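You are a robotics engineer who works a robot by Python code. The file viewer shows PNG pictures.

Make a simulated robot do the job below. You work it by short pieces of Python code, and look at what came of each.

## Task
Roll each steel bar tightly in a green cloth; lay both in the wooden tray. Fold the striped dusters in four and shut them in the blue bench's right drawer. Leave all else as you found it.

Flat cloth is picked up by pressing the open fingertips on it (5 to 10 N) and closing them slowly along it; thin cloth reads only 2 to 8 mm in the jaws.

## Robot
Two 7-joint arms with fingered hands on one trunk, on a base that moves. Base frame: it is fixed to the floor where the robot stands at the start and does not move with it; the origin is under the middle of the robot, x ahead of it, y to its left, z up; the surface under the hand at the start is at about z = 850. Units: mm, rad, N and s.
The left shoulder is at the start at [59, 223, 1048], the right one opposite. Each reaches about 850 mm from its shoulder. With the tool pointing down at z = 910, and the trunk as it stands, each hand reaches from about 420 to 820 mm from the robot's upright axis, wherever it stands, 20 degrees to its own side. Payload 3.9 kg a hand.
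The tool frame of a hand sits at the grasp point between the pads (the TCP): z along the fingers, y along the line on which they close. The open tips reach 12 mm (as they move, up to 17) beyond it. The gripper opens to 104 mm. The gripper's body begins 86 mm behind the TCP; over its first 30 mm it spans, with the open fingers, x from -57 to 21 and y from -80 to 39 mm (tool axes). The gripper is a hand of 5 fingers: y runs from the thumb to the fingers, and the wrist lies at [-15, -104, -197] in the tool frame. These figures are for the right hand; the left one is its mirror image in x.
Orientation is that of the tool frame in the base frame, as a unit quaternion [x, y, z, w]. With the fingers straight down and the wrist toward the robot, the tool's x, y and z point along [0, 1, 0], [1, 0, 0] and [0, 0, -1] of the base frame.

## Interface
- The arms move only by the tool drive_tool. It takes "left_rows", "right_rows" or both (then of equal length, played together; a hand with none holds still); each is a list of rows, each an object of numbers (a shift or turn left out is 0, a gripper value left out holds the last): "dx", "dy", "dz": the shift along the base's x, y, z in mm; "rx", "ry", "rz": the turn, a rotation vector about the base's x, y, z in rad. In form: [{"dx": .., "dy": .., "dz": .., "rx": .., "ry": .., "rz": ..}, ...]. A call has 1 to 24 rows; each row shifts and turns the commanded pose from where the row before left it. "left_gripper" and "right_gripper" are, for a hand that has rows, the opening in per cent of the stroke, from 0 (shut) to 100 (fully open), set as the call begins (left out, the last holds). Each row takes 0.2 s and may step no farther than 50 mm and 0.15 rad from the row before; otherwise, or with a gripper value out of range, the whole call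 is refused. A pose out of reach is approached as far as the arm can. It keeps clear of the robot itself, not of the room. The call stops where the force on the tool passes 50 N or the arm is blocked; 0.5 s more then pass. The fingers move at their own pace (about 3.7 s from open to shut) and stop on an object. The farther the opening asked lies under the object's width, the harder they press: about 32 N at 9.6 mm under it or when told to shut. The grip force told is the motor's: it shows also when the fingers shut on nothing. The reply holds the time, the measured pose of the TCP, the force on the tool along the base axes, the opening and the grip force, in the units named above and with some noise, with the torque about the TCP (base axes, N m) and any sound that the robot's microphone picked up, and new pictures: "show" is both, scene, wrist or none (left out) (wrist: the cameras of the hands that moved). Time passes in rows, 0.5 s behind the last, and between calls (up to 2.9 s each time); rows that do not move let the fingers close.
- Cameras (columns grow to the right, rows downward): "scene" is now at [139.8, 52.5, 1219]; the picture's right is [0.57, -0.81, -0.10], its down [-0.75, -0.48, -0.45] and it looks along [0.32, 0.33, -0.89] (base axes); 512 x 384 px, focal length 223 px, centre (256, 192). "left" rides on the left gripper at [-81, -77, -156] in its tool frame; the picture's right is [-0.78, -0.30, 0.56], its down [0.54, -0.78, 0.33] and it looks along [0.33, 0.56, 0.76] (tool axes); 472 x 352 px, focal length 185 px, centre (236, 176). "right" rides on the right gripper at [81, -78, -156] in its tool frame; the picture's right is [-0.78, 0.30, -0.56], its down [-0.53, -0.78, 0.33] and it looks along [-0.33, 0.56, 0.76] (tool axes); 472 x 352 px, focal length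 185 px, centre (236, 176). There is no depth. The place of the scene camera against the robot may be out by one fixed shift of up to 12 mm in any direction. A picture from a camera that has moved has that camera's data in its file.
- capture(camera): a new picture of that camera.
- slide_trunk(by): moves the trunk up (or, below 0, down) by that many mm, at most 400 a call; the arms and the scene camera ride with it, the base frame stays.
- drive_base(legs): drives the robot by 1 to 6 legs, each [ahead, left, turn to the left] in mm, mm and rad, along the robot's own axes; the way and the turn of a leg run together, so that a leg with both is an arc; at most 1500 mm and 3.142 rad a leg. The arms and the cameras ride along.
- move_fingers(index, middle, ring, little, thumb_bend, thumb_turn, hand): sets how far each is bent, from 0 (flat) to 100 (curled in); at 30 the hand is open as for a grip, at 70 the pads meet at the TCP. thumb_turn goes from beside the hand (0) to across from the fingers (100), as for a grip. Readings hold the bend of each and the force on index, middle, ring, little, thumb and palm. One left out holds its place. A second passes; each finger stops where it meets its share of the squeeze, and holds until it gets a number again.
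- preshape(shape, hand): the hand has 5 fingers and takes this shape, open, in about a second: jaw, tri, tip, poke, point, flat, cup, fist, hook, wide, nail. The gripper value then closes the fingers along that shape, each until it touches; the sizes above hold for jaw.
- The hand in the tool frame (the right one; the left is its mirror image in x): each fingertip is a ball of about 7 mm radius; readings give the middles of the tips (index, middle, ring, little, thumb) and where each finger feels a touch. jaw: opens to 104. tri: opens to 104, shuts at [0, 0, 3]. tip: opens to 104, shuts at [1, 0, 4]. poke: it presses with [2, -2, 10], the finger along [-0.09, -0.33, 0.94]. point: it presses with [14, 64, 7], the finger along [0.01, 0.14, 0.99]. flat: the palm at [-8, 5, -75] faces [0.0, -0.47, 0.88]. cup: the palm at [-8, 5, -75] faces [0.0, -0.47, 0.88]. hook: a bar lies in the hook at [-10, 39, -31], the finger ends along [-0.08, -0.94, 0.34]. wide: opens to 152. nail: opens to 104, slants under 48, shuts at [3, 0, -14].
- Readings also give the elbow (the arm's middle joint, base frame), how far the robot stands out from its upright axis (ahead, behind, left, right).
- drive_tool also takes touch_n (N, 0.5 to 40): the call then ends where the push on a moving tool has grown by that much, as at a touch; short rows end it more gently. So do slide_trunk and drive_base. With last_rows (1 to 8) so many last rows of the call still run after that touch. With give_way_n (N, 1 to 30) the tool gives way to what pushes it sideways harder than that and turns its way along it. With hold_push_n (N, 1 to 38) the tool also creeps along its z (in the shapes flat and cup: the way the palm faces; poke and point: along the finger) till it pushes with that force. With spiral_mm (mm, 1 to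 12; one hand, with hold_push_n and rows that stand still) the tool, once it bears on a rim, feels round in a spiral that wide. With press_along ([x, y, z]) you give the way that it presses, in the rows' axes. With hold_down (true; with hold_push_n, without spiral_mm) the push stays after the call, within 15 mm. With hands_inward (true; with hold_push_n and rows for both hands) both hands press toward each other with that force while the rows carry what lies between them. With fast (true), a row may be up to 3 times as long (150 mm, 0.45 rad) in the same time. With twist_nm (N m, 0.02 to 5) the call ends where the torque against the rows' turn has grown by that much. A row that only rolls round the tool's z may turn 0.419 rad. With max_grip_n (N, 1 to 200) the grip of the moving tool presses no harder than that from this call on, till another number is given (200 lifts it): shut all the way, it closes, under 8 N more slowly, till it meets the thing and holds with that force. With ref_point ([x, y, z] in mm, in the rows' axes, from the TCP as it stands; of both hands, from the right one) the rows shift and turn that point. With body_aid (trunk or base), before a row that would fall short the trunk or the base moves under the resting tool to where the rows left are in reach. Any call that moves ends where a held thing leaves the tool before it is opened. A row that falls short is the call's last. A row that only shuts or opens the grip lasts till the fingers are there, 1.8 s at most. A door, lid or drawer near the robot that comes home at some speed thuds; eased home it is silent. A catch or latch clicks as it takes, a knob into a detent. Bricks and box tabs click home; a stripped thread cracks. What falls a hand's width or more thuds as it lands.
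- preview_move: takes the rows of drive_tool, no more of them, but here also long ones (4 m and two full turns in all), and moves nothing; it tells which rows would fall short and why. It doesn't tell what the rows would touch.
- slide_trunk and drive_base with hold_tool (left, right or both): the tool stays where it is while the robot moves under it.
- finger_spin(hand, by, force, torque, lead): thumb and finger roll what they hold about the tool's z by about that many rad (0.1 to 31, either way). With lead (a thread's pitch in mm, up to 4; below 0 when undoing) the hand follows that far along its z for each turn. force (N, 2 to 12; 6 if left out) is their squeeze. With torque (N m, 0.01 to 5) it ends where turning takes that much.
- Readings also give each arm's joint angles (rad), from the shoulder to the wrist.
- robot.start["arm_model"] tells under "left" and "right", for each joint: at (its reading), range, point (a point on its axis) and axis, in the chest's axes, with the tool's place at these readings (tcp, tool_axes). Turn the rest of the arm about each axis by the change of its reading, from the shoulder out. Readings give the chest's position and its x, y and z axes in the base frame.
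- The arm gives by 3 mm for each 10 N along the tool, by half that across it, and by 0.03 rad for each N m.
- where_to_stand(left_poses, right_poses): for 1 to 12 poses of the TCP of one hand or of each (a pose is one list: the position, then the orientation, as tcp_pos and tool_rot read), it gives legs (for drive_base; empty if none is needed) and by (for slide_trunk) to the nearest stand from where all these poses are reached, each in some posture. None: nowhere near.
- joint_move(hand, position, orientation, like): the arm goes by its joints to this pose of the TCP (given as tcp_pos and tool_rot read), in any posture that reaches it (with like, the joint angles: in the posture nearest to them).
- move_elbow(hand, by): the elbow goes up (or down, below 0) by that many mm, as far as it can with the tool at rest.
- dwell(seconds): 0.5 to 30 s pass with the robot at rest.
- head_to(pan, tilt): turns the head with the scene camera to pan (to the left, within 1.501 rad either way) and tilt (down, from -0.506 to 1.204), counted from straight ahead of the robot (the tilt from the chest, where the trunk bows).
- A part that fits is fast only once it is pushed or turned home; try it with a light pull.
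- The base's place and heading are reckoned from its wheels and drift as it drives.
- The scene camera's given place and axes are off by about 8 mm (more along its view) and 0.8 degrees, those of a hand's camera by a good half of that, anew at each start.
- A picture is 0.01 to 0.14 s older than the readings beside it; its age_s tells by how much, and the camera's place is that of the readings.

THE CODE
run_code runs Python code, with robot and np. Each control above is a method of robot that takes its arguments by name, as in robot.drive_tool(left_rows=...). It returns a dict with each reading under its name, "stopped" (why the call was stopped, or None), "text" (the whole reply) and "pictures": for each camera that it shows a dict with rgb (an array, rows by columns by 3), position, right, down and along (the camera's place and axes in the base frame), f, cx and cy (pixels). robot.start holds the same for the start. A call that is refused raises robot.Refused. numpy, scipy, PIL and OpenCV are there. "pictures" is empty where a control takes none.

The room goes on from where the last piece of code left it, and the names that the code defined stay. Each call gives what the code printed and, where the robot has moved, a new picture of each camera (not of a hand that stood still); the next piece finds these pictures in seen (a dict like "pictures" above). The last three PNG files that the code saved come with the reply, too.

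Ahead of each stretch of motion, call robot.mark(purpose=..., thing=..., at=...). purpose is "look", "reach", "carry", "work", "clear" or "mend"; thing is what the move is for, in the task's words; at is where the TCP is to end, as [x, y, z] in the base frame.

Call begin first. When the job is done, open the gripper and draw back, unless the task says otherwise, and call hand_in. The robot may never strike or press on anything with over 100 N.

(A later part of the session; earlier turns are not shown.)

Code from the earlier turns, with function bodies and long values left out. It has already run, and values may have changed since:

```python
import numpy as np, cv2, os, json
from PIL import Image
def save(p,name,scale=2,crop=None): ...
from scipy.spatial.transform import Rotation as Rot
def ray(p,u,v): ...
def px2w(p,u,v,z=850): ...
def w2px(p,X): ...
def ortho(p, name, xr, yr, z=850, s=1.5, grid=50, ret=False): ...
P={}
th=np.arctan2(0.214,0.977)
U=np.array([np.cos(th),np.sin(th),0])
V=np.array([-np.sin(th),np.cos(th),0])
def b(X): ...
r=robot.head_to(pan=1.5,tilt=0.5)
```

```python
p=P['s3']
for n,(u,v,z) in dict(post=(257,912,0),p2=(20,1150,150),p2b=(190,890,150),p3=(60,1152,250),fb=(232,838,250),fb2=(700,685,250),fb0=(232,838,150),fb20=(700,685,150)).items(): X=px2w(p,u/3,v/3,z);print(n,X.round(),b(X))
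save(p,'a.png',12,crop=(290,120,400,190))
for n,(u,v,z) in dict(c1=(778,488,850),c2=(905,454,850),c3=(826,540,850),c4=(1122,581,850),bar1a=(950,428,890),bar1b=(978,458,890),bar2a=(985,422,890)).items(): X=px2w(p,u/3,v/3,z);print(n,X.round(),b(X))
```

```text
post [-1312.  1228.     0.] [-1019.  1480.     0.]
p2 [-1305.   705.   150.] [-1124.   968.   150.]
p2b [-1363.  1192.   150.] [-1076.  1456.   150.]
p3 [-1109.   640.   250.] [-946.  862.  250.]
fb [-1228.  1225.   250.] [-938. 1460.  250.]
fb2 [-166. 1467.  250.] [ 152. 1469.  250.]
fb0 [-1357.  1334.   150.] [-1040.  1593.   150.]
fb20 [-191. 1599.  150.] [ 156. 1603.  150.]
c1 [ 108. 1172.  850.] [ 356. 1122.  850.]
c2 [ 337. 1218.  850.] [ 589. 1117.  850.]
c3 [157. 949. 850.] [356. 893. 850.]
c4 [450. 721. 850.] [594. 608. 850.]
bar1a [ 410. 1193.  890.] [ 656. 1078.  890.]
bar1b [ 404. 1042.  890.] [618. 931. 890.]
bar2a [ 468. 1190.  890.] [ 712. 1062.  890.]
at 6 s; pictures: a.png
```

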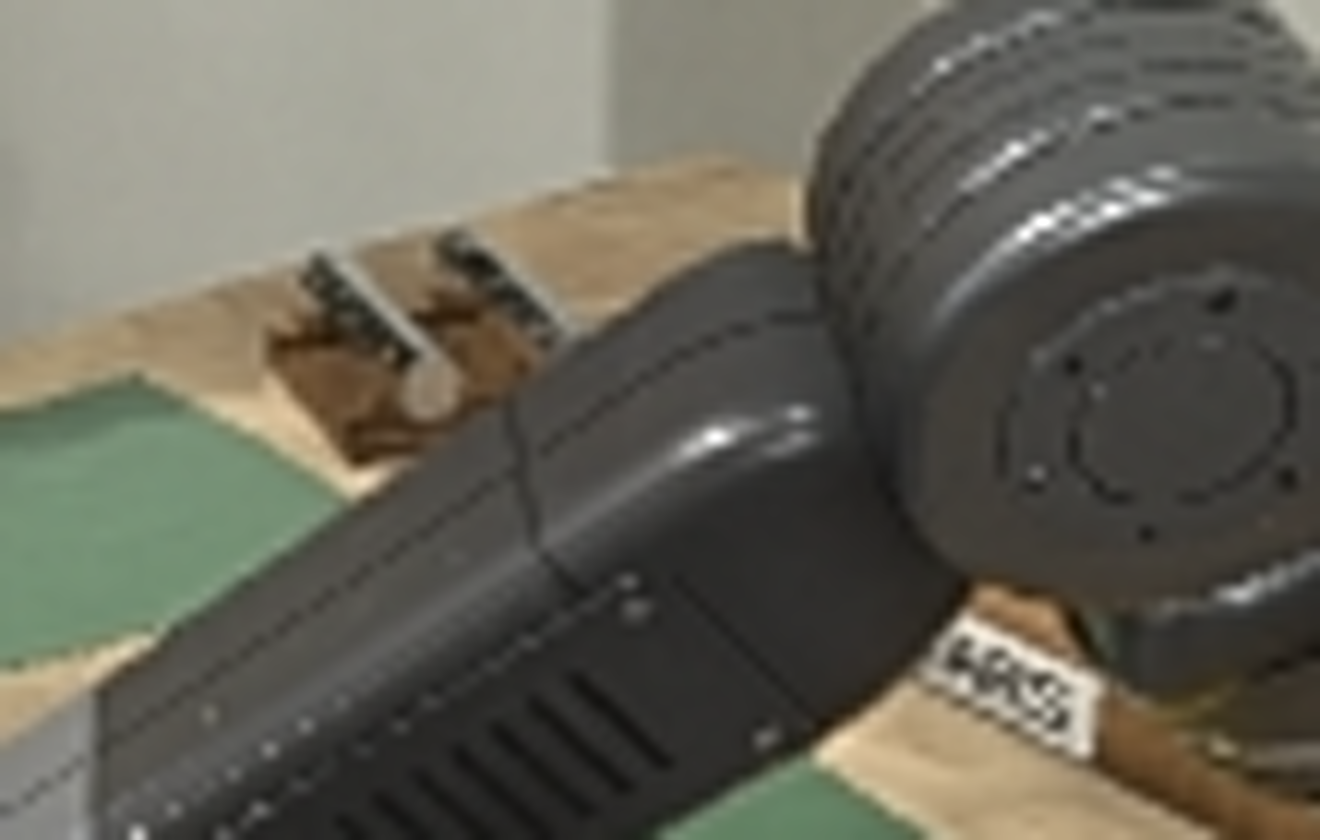

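```python
AM=robot.start['arm_model']
def fk(side,q,chest=None):
    m=AM[side]; R=np.eye(3); t=np.zeros(3); pts=[];axs=[]
    for i in range(7):
        a=np.array(m['axis'][i]); a=a/np.linalg.norm(a); p0=np.array(m['point'][i])
        pts.append(R@p0+t); axs.append(R@a)
        Ri=Rot.from_rotvec(a*(q[i]-m['at'][i])).as_matrix()
        t=t+R@(p0-Ri@p0); R=R@Ri
    T=R@np.array(m['tcp'])+t; A=R@np.array(m['tool_axes']).T
    pts=np.array(pts);axs=np.array(axs)
    if chest is not None:
        cp,cR=chest; T=cR@T+cp; A=cR@A; pts=pts@cR.T+cp; axs=axs@cR.T
    return T,A,pts,axs
def chest_of(r): return np.array(r['chest position']),np.array(r['chest axes']).T
last=r
for s in ['left','right']:
    T,A,pts,_=fk(s,r[s+'_joint angles'],chest_of(r)); print(T.round(1),A.round(3),pts.round())
from scipy.optimize import least_squares
def ik(side,pos,Rm,chest,q0,wq=0.02):
    lo,hi=np.array(AM[side]['range']).T
    def f(q):
        T,A,_,_=fk(side,q,chest)
        return np.r_[(T-pos)/100,Rot.from_matrix(A@Rm.T).as_rotvec(),wq*(q-q0)]
    s=least_squares(f,np.clip(q0,lo+1e-3,hi-1e-3),bounds=(lo,hi))
    e=f(s.x); return s.x,np.linalg.norm(e[:3])*100,np.linalg.norm(e[3:6]),np.min(np.minimum(s.x-lo,hi-s.x))
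R0=np.array([[0,1,0],[1,0,0],[0,0,-1.]]).T
def Rz(a): return Rot.from_rotvec([0,0,a]).as_matrix()
def quat(Rm): return list(Rot.from_matrix(Rm).as_quat())
print(robot.where_to_stand(left_poses=[[430,60,855]+quat(R0),[680,60,855]+quat(R0)],right_poses=[[430,-60,855]+quat(R0),[680,-60,855]+quat(R0)]))
print(robot.preview_move(left_rows=[dict(dx=60,dy=-230,dz=40)],right_rows=[dict(dx=-30,dy=-290,dz=60)]))
print([m for m in dir(robot) if not m.startswith('_')])
```

```text
[404.7 445.1 949.3] [[-0.002  1.    -0.002]
 [ 1.     0.002  0.   ]
 [ 0.    -0.002 -1.   ]] [[  58.  154. 1048.]
 [  59.  223. 1048.]
 [  57.  317. 1021.]
 [  70.  541.  968.]
 [ 149.  528. 1025.]
 [ 301.  460. 1147.]
 [ 334.  460. 1103.]]
[492.1  84.8 922.4] [[ 0.003  1.    -0.002]
 [ 1.    -0.003  0.001]
 [ 0.001 -0.002 -1.   ]] [[  59. -154. 1048.]
 [  59. -223. 1048.]
 [ 156. -227. 1038.]
 [ 385. -216. 1020.]
 [ 400. -124. 1051.]
 [ 388.   70. 1120.]
 [ 421.   70. 1076.]]
{'stopped': None, 'text': 'legs: [[75.0, 75.0, 0.0], [0.0, 0.0, -0.262]]\nby: -100.0', 'legs': [[75.0, 75.0, 0.0], [0.0, 0.0, -0.262]], 'by': -100.0, 'pictures': {}}
{'stopped': None, 'text': 'every row is in reach\nleft fingertips at the last pose, as now bent (base frame): [[523.0, 211.0, 985.0], [524.0, 228.0, 984.0], [525.0, 245.0, 988.0], [522.0, 260.0, 1007.0], [406.0, 217.0, 986.0]]\nright fingertips at the last pose, as now bent (base frame): [[520.0, -198.0, 979.0], [521.0, -215.0, 978.0], [521.0, -232.0, 982.0], [519.0, -247.0, 1001.0], [403.0, -204.0, 980.0]]', 'every row is in reach': '', 'left fingertips at the last pose, as now bent (base frame)': [[523.0, 211.0, 985.0], [524.0, 228.0, 984.0], [525.0, 245.0, 988.0], [522.0, 260.0, 1007.0], [406.0, 217.0, 986.0]], 'right fingertips at the last pose, as now bent (base frame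)': [[520.0, -198.0, 979.0], [521.0, -215.0, 978.0], [521.0, -232.0, 982.0], [519.0, -247.0, 1001.0], [403.0, -204.0, 980.0]], 'pictures': {}}
['Refused', 'start']
at 6 s; pictures: scene
```

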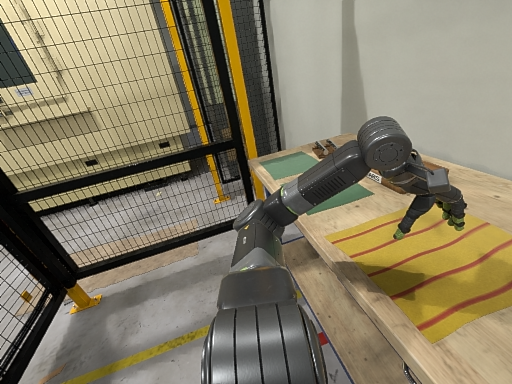

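```python
rng=np.random.default_rng(0)
def best_margin(side,pos,Rm,chest,q0):
    lo,hi=np.array(AM[side]['range']).T; mid=(lo+hi)/2; half=(hi-lo)/2
    def f(q):
        T,A,pts,_=fk(side,q,chest)
        m=np.minimum(q-lo,hi-q)
        return np.r_[(T-pos)/10,10*Rot.from_matrix(A@Rm.T).as_rotvec(),0.3*np.maximum(0,0.8-m)**2,0.01*max(0,960-pts[3][2])]
    s=least_squares(f,q0,bounds=(lo,hi),max_nfev=60); q=s.x
    T,A,pts,_=fk(side,q,chest)
    m=np.minimum(q-lo,hi-q)
    return q,np.linalg.norm(T-pos),m.min(),int(m.argmin()),pts[3]
c0=chest_of(last)
for dz in [0,100,200]:
    ch=(c0[0]+[0,0,dz],c0[1])
    print('dz',dz)
    for y in [-80,60,200]:
        out=[]
        for x in [380,450,550,650,750,820]:
            q,e,m,j,el=best_margin('left',np.array([x,y,860.]),R0,ch,np.array([0.9,0.7,0.9,1.8,1.8,-1.5,1.0]))
            out.append(f"{x}:e{e:.0f} m{m:.2f}j{j+1} ey{el[1]:.0f}")
        print(y,' | '.join(out))
```

```text
dz 0
-80 380:e0 m0.40j2 ey202 | 450:e0 m0.46j2 ey224 | 550:e0 m0.48j2 ey229 | 650:e0 m0.37j2 ey192 | 750:e5 m0.02j2 ey81 | 820:e25 m0.05j2 ey95
60 380:e0 m0.10j4 ey347 | 450:e0 m0.32j4 ey366 | 550:e0 m0.60j6 ey364 | 650:e0 m0.63j6 ey319 | 750:e0 m0.46j2 ey225 | 820:e10 m0.10j4 ey152
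200 380:e3 m0.00j4 ey504 | 450:e0 m0.19j4 ey498 | 550:e0 m0.56j4 ey464 | 650:e0 m0.67j6 ey410 | 750:e0 m0.69j2 ey304 | 820:e6 m0.10j4 ey219
dz 100
-80 380:e0 m0.19j6 ey222 | 450:e0 m0.43j6 ey233 | 550:e0 m0.48j2 ey228 | 650:e0 m0.35j2 ey186 | 750:e8 m0.02j2 ey83 | 820:e35 m0.06j2 ey99
60 380:e0 m0.15j4 ey360 | 450:e0 m0.36j4 ey374 | 550:e0 m0.56j6 ey358 | 650:e0 m0.66j6 ey300 | 750:e0 m0.41j2 ey210 | 820:e15 m0.10j4 ey153
200 380:e0 m0.01j4 ey503 | 450:e0 m0.24j4 ey487 | 550:e0 m0.61j4 ey446 | 650:e0 m0.68j6 ey375 | 750:e0 m0.63j2 ey286 | 820:e9 m0.10j4 ey219
dz 200
-80 380:e0 m0.00j2 ey83 | 450:e0 m0.36j6 ey218 | 550:e0 m0.44j2 ey215 | 650:e0 m0.28j2 ey162 | 750:e19 m0.02j2 ey90 | 820:e60 m0.09j2 ey106
60 380:e0 m0.32j4 ey339 | 450:e0 m0.44j6 ey343 | 550:e0 m0.59j6 ey297 | 650:e0 m0.59j2 ey268 | 750:e1 m0.13j4 ey151 | 820:e31 m0.09j4 ey157
200 380:e0 m0.19j4 ey404 | 450:e0 m0.40j4 ey397 | 550:e0 m0.67j6 ey347 | 650:e0 m0.73j2 ey318 | 750:e0 m0.51j4 ey265 | 820:e21 m0.09j4 ey218
at 6 s; pictures: none, as the robot has not moved
```

```python
from scipy.spatial.transform import Slerp
from scipy.interpolate import PchipInterpolator
S={'r':last}
def upd(r):
    if 'left_tcp_pos' in r: S['r']=r
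    return r
def pose(side):
    r=S['r']; return np.array(r[side+'_tcp_pos'],float),Rot.from_quat(r[side+'_tool_rot']).as_matrix()
def brief(r=None,sides=('left','right')):
    r=r or S['r']
    print('t',r['t'],'stopped:',r['stopped'])
    for s in sides:
        q=np.array(r[s+'_joint angles']);lo,hi=np.array(AM[s]['range']).T;m=np.minimum(q-lo,hi-q)
        print(' ',s,r[s+'_tcp_pos'],r[s+'_tool_rot'],'F',r[s+'_wrist_force'],'gap',r[s+'_finger_gap'],'grip',r[s+'_grip_force'],'ff',r[s+'_finger forces'],'elb',r[s+'_elbow'],'margin %.2f j%d'%(m.min(),m.argmin()+1))
    known=('left_','right_','t:','trunk travel','robot x','stands out','chest ','head pan')
    for l in r['text'].split('\n'):
        if not l.startswith(known): print('  >>',l)
def dense(p0,R_0,wps,smooth=True):
    ps=[p0]+[np.array(w[0],float) for w in wps]; Rs=[R_0]
    for w in wps: Rs.append(Rs[-1] if w[1] is None else w[1])
    return ps,Rs
def mkrows(paths,step=35,astep=0.12,n=None,smooth=True,start=None):
    # paths: {side:[(pos,R),...]} with equal numbers of waypoints
    D={s:dense(*(start[s] if start else pose(s)),w) for s,w in paths.items()}
    K=len(next(iter(D.values()))[0]); seg=np.zeros(K-1)
    for s,(ps,Rs) in D.items():
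        for i in range(K-1):
            seg[i]=max(seg[i],np.linalg.norm(ps[i+1]-ps[i])/step,Rot.from_matrix(Rs[i+1]@Rs[i].T).magnitude()/astep,1e-3)
    T=np.r_[0,np.cumsum(seg)]
    N=n or max(1,int(np.ceil(T[-1]-1e-6)))
    while True:
        ts=np.linspace(0,T[-1],N+1); out={};ok=True
        for s,(ps,Rs) in D.items():
            pp=PchipInterpolator(T,np.array(ps))(ts) if (smooth and K>2) else np.stack([np.interp(ts,T,np.array(ps)[:,k]) for k in range(3)],1)
            rr=Slerp(T,Rot.from_matrix(np.array(Rs)))(np.clip(ts,0,T[-1]))
            rows=[]
            for i in range(N):
                d=pp[i+1]-pp[i]; w=(rr[i+1]*rr[i].inv()).as_rotvec()
                if np.linalg.norm(d)>49.5 or np.linalg.norm(w)>0.148: ok=False
                rows.append(dict(dx=float(d[0]),dy=float(d[1]),dz=float(d[2]),rx=float(w[0]),ry=float(w[1]),rz=float(w[2])))
            out[s]=rows
        if ok: return out
        N+=1
def run(rows,grip=None,**kw):
    N=len(next(iter(rows.values()))); nch=int(np.ceil(N/24)); idx=np.linspace(0,N,nch+1).round().astype(int)
    for c in range(nch):
        a={s+'_rows':v[idx[c]:idx[c+1]] for s,v in rows.items()}
        if grip and c==0:
            for s,g in grip.items(): a[s+'_gripper']=g
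        k=dict(kw)
        if c<nch-1: k.pop('show',None)
        r=upd(robot.drive_tool(**a,**k))
        if r['stopped']: break
    return r
def go(L=None,R=None,gl=None,gr=None,step=35,astep=0.12,n=None,smooth=True,pad=0,**kw):
    paths={}
    if L is not None: paths['left']=L
    if R is not None: paths['right']=R
    rows=mkrows(paths,step,astep,n,smooth)
    for s in rows: rows[s]+= [dict(dx=0.0)]*pad
    g={}
    if gl is not None: g['left']=gl
    if gr is not None: g['right']=gr
    return run(rows,g,**kw)
def prev(L=None,R=None,**kw):
    paths={}
    if L is not None: paths['left']=L
    if R is not None: paths['right']=R
    rows=mkrows(paths,n=None,step=49,astep=0.145)
    N=len(next(iter(rows.values())))
    if N>24:
        rows={}
        for s,w in paths.items():
            ps,Rs=dense(*pose(s),w); rows[s]=[]
            for i in range(len(ps)-1):
                d=ps[i+1]-ps[i]; o=Rot.from_matrix(Rs[i+1]@Rs[i].T).as_rotvec()
                rows[s].append(dict(dx=float(d[0]),dy=float(d[1]),dz=float(d[2]),rx=float(o[0]),ry=float(o[1]),rz=float(o[2])))
    t=robot.preview_move(**{s+'_rows':v for s,v in rows.items()})['text']
    print('\n'.join(l for l in t.split('\n') if 'fingertips at' not in l))
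def leg_to(x,y,h):
    x0,y0,h0=S['r']['robot x, y, heading']; t=h-h0
    d=Rz(-h0-t/2)@np.array([x-x0,y-y0,0]); k=np.sinc(t/2/np.pi)
    return [float(d[0]/k),float(d[1]/k),float(t)]
robot.mark(purpose='reach',thing='the steel bars and green cloths',at=[150,1170,1030])
upd(robot.slide_trunk(by=170)); brief(); print(S['r']['chest position'],S['r']['chest axes'],S['r']['trunk travel left (down, up)'])
go(L=[([440,290,1040],R0)],R=[([440,-290,1040],R0)],step=40); brief(); print(S['r']['stands out'])
```

```text
t 8.7 stopped: None
  left [406.4, 448.0, 1115.9] [0.706, 0.708, -0.001, 0.004] F [-0.1, 0.0, 0.0] gap 103.7 grip 0.1 ff [0.1, 0.0, 0.0, 0.0, 0.1, 0.1] elb [50.0, 543.0, 1164.0] margin 0.52 j6
  right [493.1, 86.4, 1090.0] [0.707, 0.707, -0.001, 0.002] F [0.1, -0.1, 0.1] gap 103.7 grip 0.0 ff [0.0, 0.1, 0.0, 0.1, 0.0, 0.0] elb [336.0, -230.0, 1288.0] margin 0.48 j2
[-26.0, 3.1, 1228.9] [[0.9999, 0.0, -0.0106], [0.0, 1.0, -0.0025], [0.0106, 0.0025, 0.9999]] [-343.0, 48.0]
t 11.6 stopped: None
  left [439.2, 288.7, 1041.9] [0.706, 0.708, 0.002, -0.003] F [-0.1, -0.2, -0.3] gap 103.7 grip 0.1 ff [0.0, 0.0, 0.1, 0.1, 0.1, 0.0] elb [147.0, 489.0, 1092.0] margin 0.35 j4
  right [439.1, -290.9, 1041.6] [0.707, 0.707, 0.0, -0.002] F [0.0, 0.0, 0.0] gap 103.7 grip 0.2 ff [0.0, 0.1, 0.0, 0.1, 0.1, 0.0] elb [130.0, -530.0, 1239.0] margin 0.35 j4
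  >> left joints allow a turn about the tool's z of: [3.665, -2.094]
  >> right joints allow a turn about the tool's z of: [5.585, -0.524]
[520.0, 340.0, 570.0, 600.0]
at 12 s; pictures: scene, right, left
```

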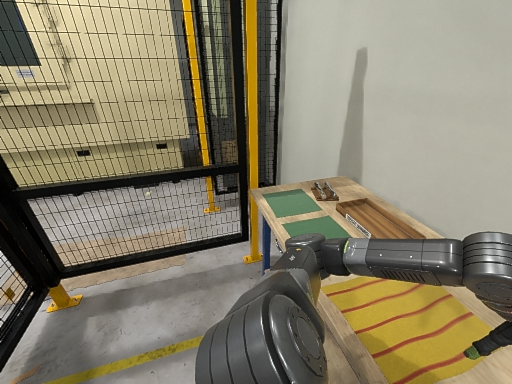

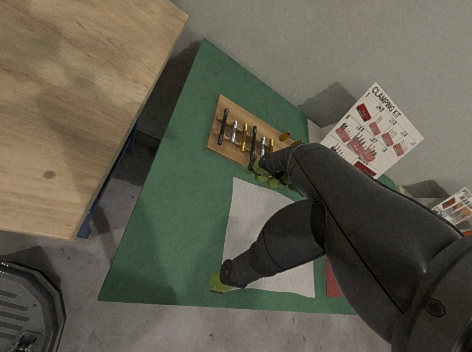

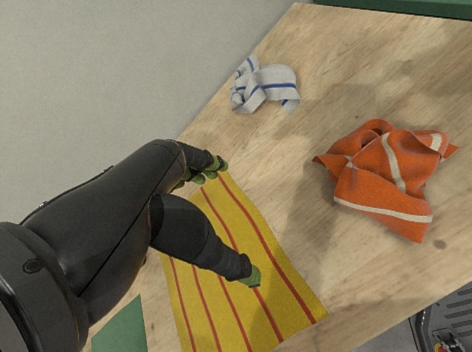

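```python
P['s4']=seen['scene'];P['l1']=seen['left']
p=P['s4']
for n,(u,v,z) in dict(post=(253,259,0),post2=(64,304,0)).items(): X=px2w(p,u,v,z);print(n,X.round(),b(X))
T=-50*U+820*V
robot.mark(purpose='reach',thing='the steel bars and green cloths',at=[float(x) for x in (T+440*U+290*V+[0,0,1040])])
upd(robot.head_to(pan=0,tilt=0.9))
P['s5']=S['r']['pictures']['scene']
r=upd(robot.drive_base(legs=[leg_to(T[0],T[1],th)])); brief(); print(r['robot x, y, heading'],T)
P['s6']=r['pictures']['scene']
save(P['s5'],'b.png',3);save(P['s6'],'a.png',3)
```

```text
post [  65. 1546.    0.] [ 394. 1496.    0.]
post2 [-1310.  1223.     0.] [-1018.  1475.     0.]
t 18.6 stopped: None
  left [128.8, 1151.9, 1042.2] [0.619, 0.785, 0.001, -0.003] F [0.2, -0.2, -0.3] gap 103.7 grip 0.1 ff [0.0, 0.0, 0.1, 0.0, 0.1, 0.0] elb [-201.0, 1279.0, 1093.0] margin 0.35 j4
  right [263.3, 588.2, 1042.5] [0.62, 0.785, 0.0, -0.002] F [0.0, 0.0, 0.1] gap 103.7 grip 0.1 ff [0.0, 0.0, 0.0, 0.1, 0.0, 0.0] elb [18.0, 284.0, 1239.0] margin 0.35 j4
[-229.5, 768.7, 0.232] [-224.29355526  790.3115848     0.        ]
at 19 s; pictures: scene, right, left, b.png, a.png
```

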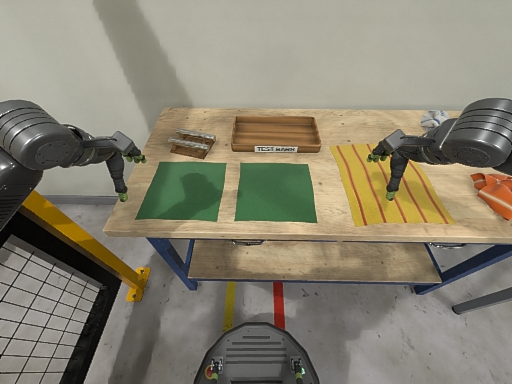

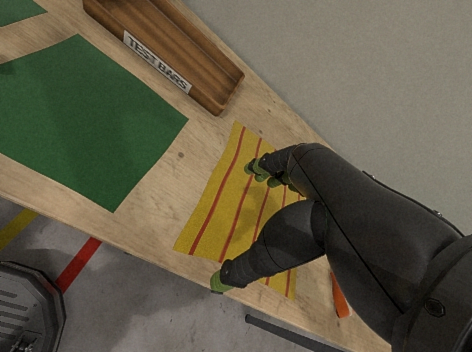

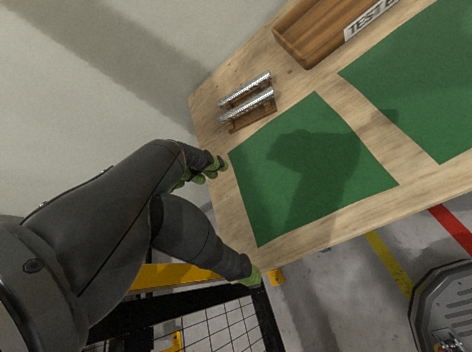

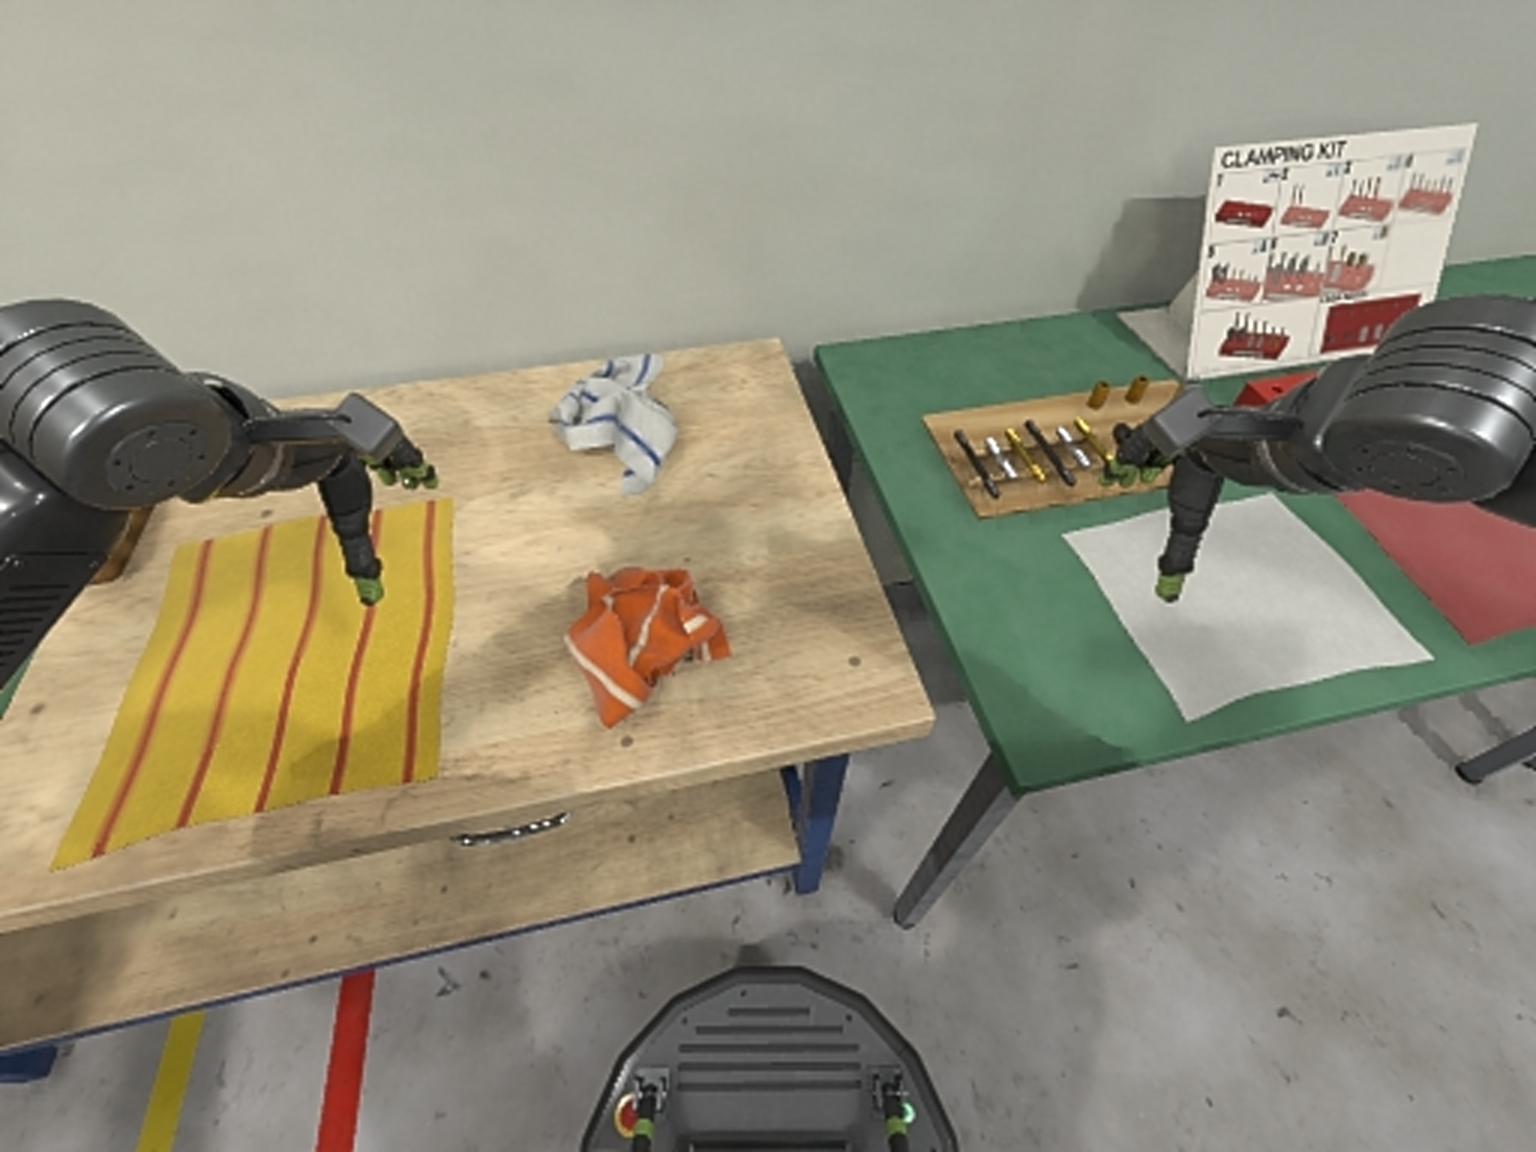

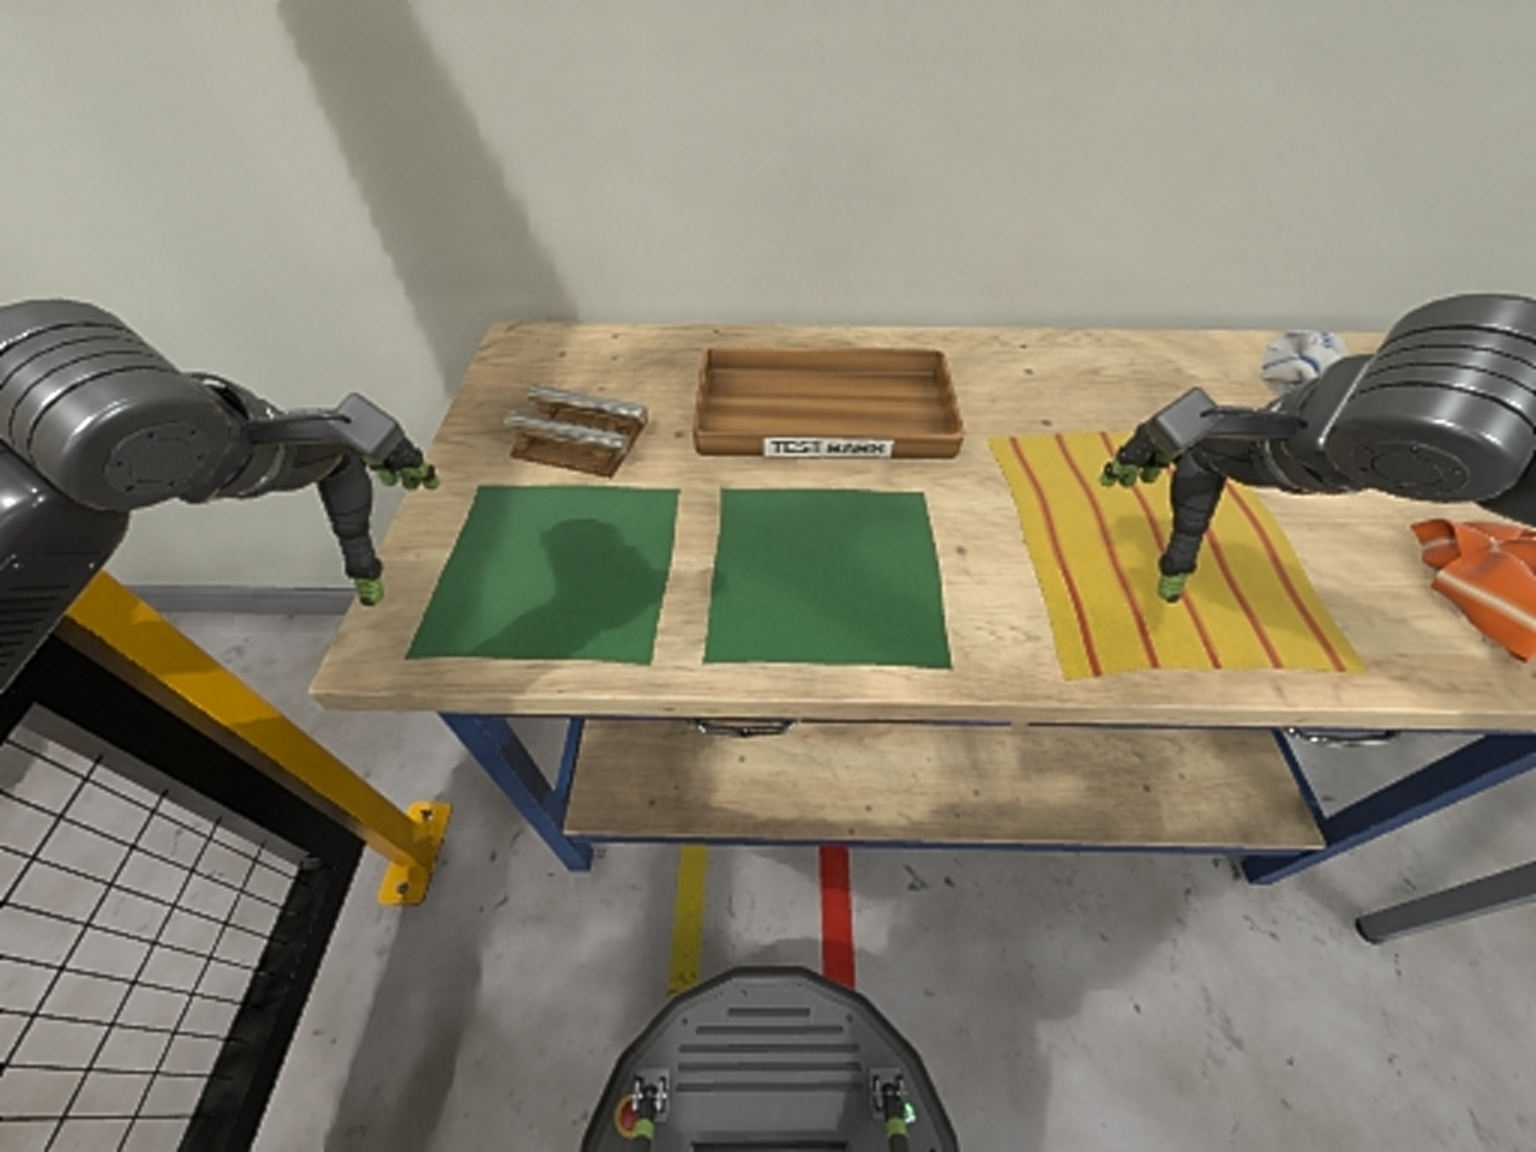

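```python
P['l2']=seen['left'];P['r2']=seen['right']
p=P['s6']
a=px2w(p,310/3,691/3);c=px2w(p,1536/3,708/3);print(np.arctan2(a[1]-c[1],a[0]-c[0])-np.pi/2)
a=px2w(p,495/3,323/3);c=px2w(p,1380/3,333/3);print(np.arctan2(a[1]-c[1],a[0]-c[0])-np.pi/2)
FR={'th':0.217,'o':np.zeros(3)}
def toB(X): return (np.array(X,float)-FR['o'])@Rz(FR['th'])
def toW(X): return np.array(X,float)@Rz(FR['th']).T+FR['o']
def Bp(p):
    q=dict(p); M=Rz(FR['th'])
    q['position']=toB(p['position'])
    for k in ['right','down','along']: q[k]=np.array(p[k])@M
    return q
ortho(Bp(P['s6']),'a.png',(280,980),(200,1250),s=1.4)
ortho(Bp(P['l2']),'b.png',(280,980),(500,1250),s=1.6)
ortho(Bp(P['r2']),'c.png',(280,980),(200,950),s=1.6)
```

```text
0.2199137996099485
0.21545120210408197
at 19 s; pictures: a.png, b.png, c.png
```

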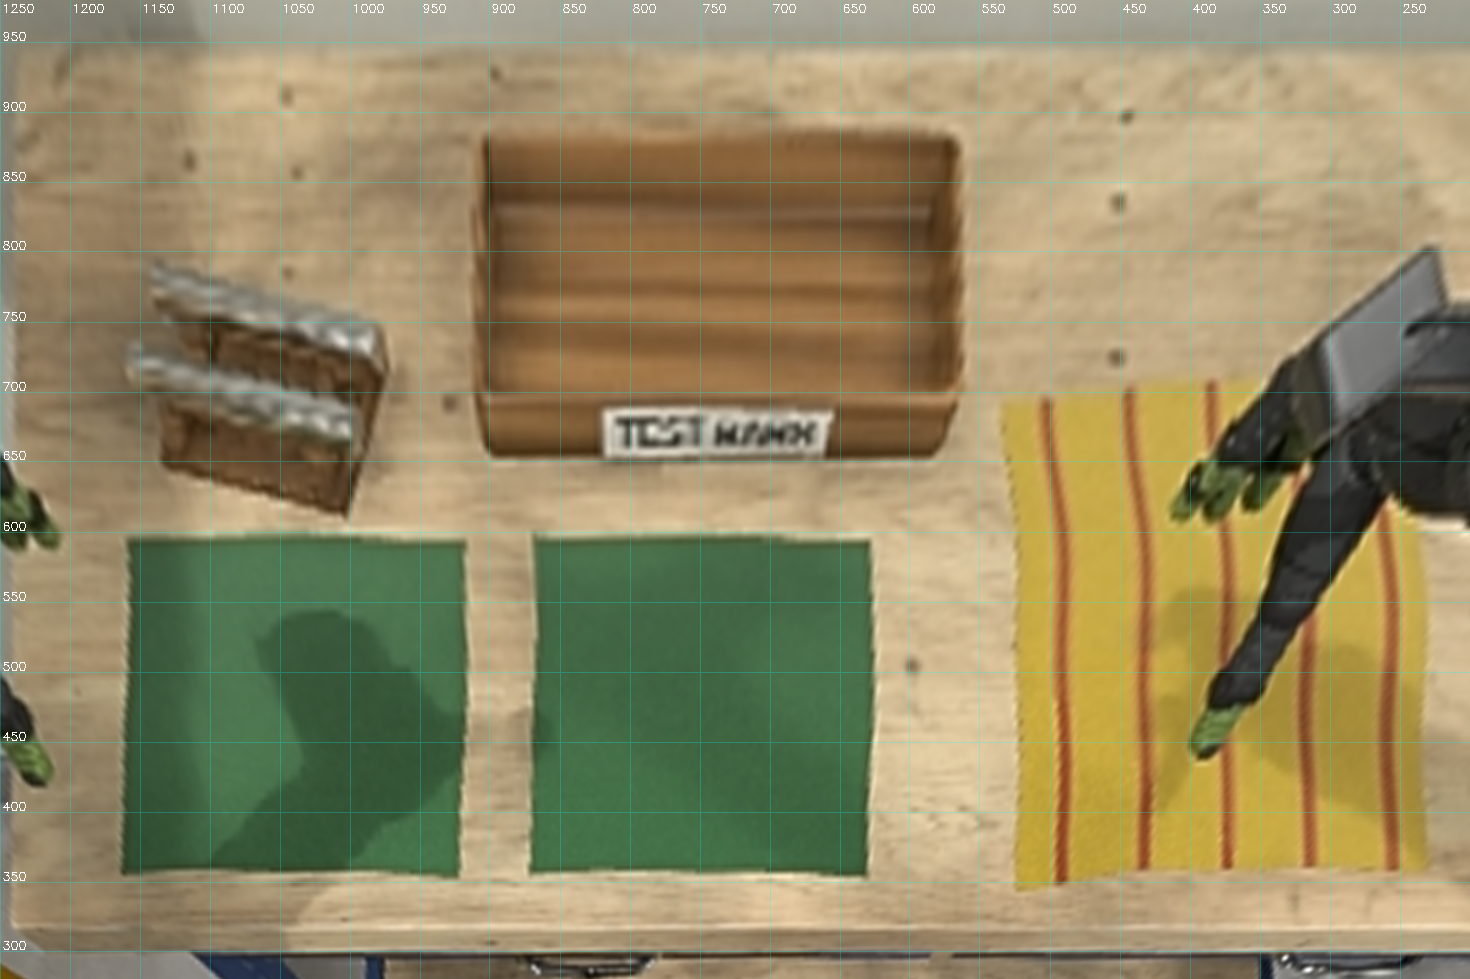

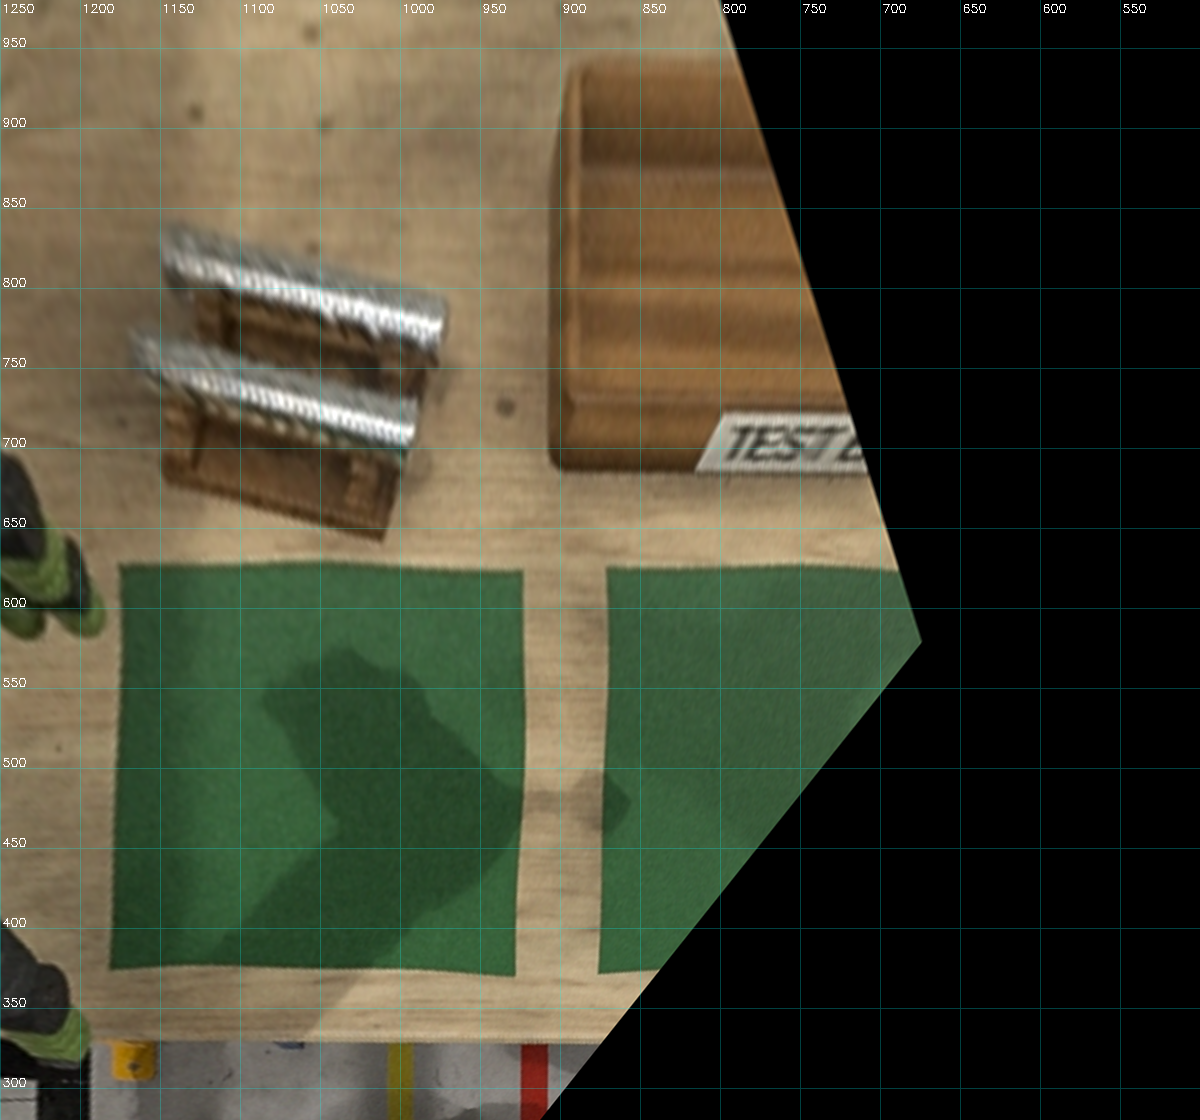

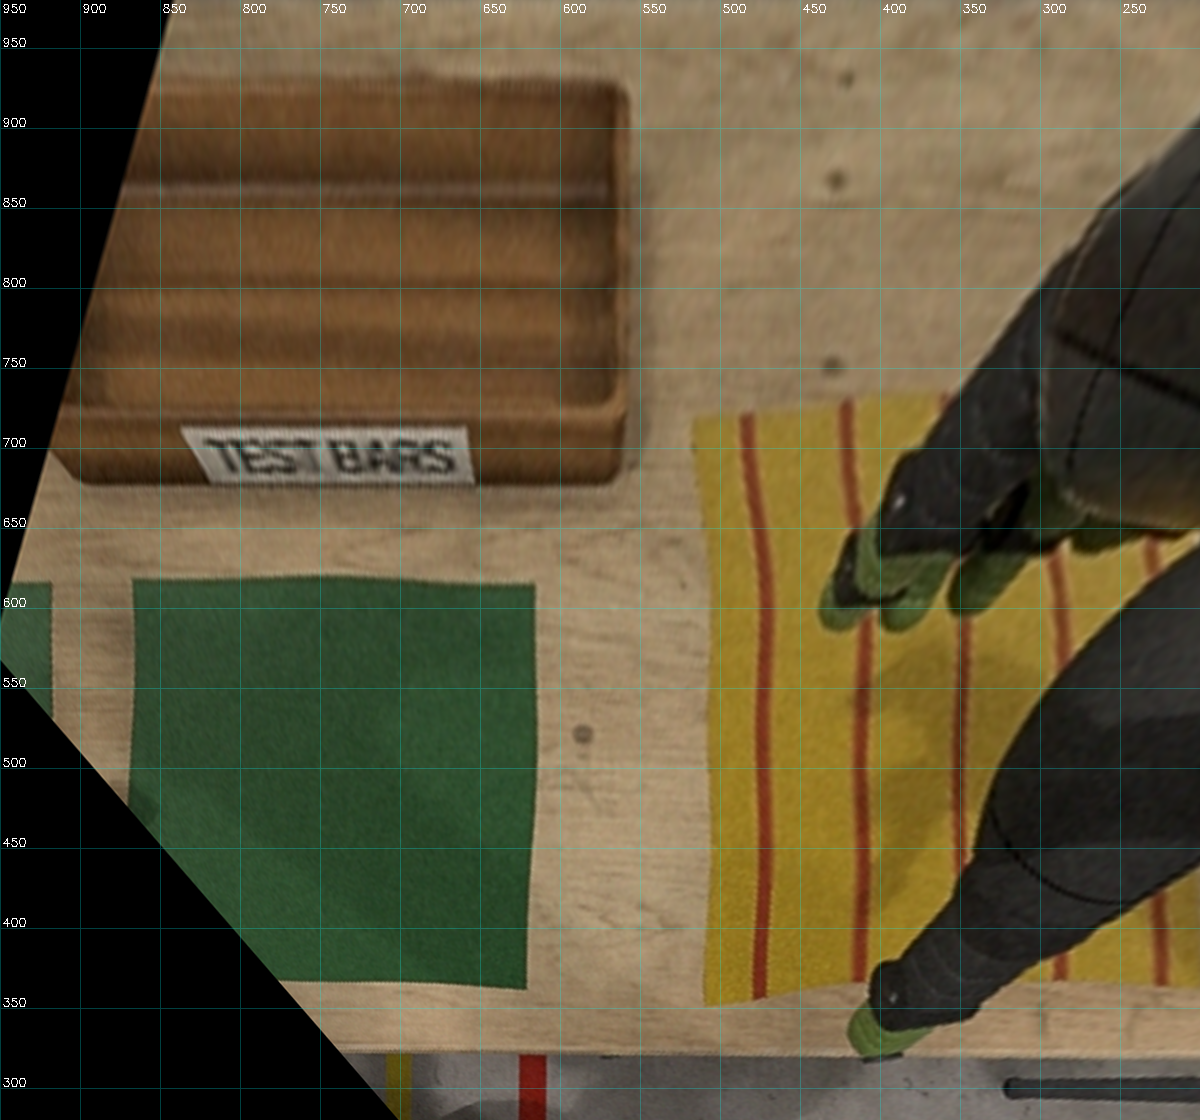

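```python
print(sorted(os.listdir('pics'))[:40])
def patch(p,c,z,half=22,s=1.0):
    im=ortho(p,None,(c[0]-half,c[0]+half),(c[1]-half,c[1]+half),z=z,s=s,ret=True).astype(np.float32)
    return im
def feat(im):
    im=cv2.GaussianBlur(im,(0,0),1.5)
    g=np.log(im+8)
    return np.dstack([g.mean(2),2*(g[...,0]-g[...,1]),2*(g[...,2]-g[...,1])]).astype(np.float32)
def match(pa,ca,pb,cb,z=850,half=18,srch=10):
    A=feat(patch(pa,ca,z,half));Bm=feat(patch(pb,cb,z,half+srch))
    res=cv2.matchTemplate(Bm,A,cv2.TM_CCOEFF_NORMED)
    i,j=np.unravel_index(res.argmax(),res.shape)
    if i in(0,res.shape[0]-1) or j in(0,res.shape[1]-1): return None,0
    di=0.5*(res[i-1,j]-res[i+1,j])/(res[i-1,j]-2*res[i,j]+res[i+1,j]); dj=0.5*(res[i,j-1]-res[i,j+1])/(res[i,j-1]-2*res[i,j]+res[i,j+1])
    return np.array([cb[0]-(i+di-srch),cb[1]-(j+dj-srch),z]),res[i,j]
LM={'LFL':dict(s6=(596,1158),l2=(628,1176)),'LFR':dict(s6=(594,917),l2=(624,924),r2=(616,918)),'LNL':dict(s6=(356,1162),l2=(374,1181)),'LNR':dict(s6=(354,922),l2=(370,928)),
'RFL':dict(s6=(596,868),l2=(626,871),r2=(619,867)),'RFR':dict(s6=(594,628),r2=(615,616)),'RNL':dict(s6=(357,871),l2=(372,876)),'RNR':dict(s6=(355,631),r2=(361,621)),
'YFL':dict(s6=(690,533),r2=(718,517)),'YNL':dict(s6=(346,524),r2=(352,510)),
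'k1':dict(s6=(692,928),l2=(726,934)),'k2':dict(s6=(505,598),r2=(521,586)),'k3':dict(s6=(725,452),r2=(752,430)),'k4':dict(s6=(835,451),r2=(867,427)),'k5':dict(s6=(897,445),r2=(930,421)),
'k6':dict(s6=(857,1038),l2=(902,1047)),'k7':dict(s6=(865,1115),l2=(910,1128)),'k8':dict(s6=(912,1045),l2=(960,1056))}
OBS=[]
for n,d in LM.items():
    pa=Bp(P['s6']);ca=d['s6'];OBS.append((n,'s6',w2px(pa,[*ca,850])))
    for k,cb in d.items():
        if k=='s6':continue
        X,sc=match(pa,ca,Bp(P[k]),cb,half=14,srch=7); print(n,k,None if X is None else (X[:2]-cb).round(1),round(float(sc),2))
        if X is not None: OBS.append((n,k,w2px(Bp(P[k]),X)))
ortho(Bp(P['s5']),'a.png',(280,980),(-250,650),s=1.5)
ortho(Bp(P['l1']),'b.png',(280,980),(-250,650),s=1.5)
ortho(Bp(P['s0']),'c.png',(280,980),(-250,850),s=1.3)
```

```text
['000_left.json', '000_left.png', '000_right.json', '000_right.png', '000_scene.json', '000_scene.png', '001_left.json', '001_left.png', '001_right.json', '001_right.png', '001_scene.json', '001_scene.png', '002_scene.json', '002_scene.png', '003_scene.json', '003_scene.png', '004_left.json', '004_left.png', '004_right.json', '004_right.png', '004_scene.json', '004_scene.png', '005_scene.json', '005_scene.png', '006_left.json', '006_left.png', '006_right.json', '006_right.png', '006_scene.json', '006_scene.png', '009_left.json', '009_left.png', '009_right.json', '009_right.png', '009_scene.json', '009_scene.png', '012_left.json', '012_left.png', '012_right.json', '012_right.png']
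LFL l2 [-0.2 -1.4] 0.99
LFR l2 [-0.6 -2.1] 0.98
LFR r2 [ 0.6 -1.8] 0.97
LNL l2 [ 0.3 -0.6] 0.99
LNR l2 [ 0.5 -0.1] 0.99
RFL l2 [-0.2 -0.5] 0.98
RFL r2 [-0.2 -0.1] 0.97
RFR r2 [ 0.4 -0.5] 0.98
RNL l2 [ 0.3 -0.1] 0.99
RNR r2 [1.7 0.3] 0.99
YFL r2 [-1.9 -1.1] 0.99
YNL r2 [ 0.8 -0.4] 0.99
k1 l2 [-0.2 -0.7] 0.89
k2 r2 [ 0.3 -0.8] 0.93
k3 r2 [-0.5 -0.8] 0.96
k4 r2 [0.3 0.2] 0.95
k5 r2 [ 1.2 -0.4] 0.92
k6 l2 [-0.7 -0. ] 0.89
k7 l2 [-0.8 -0.1] 0.94
k8 l2 [-1.1 -0.7] 0.92
at 19 s; pictures: a.png, b.png, c.png
```

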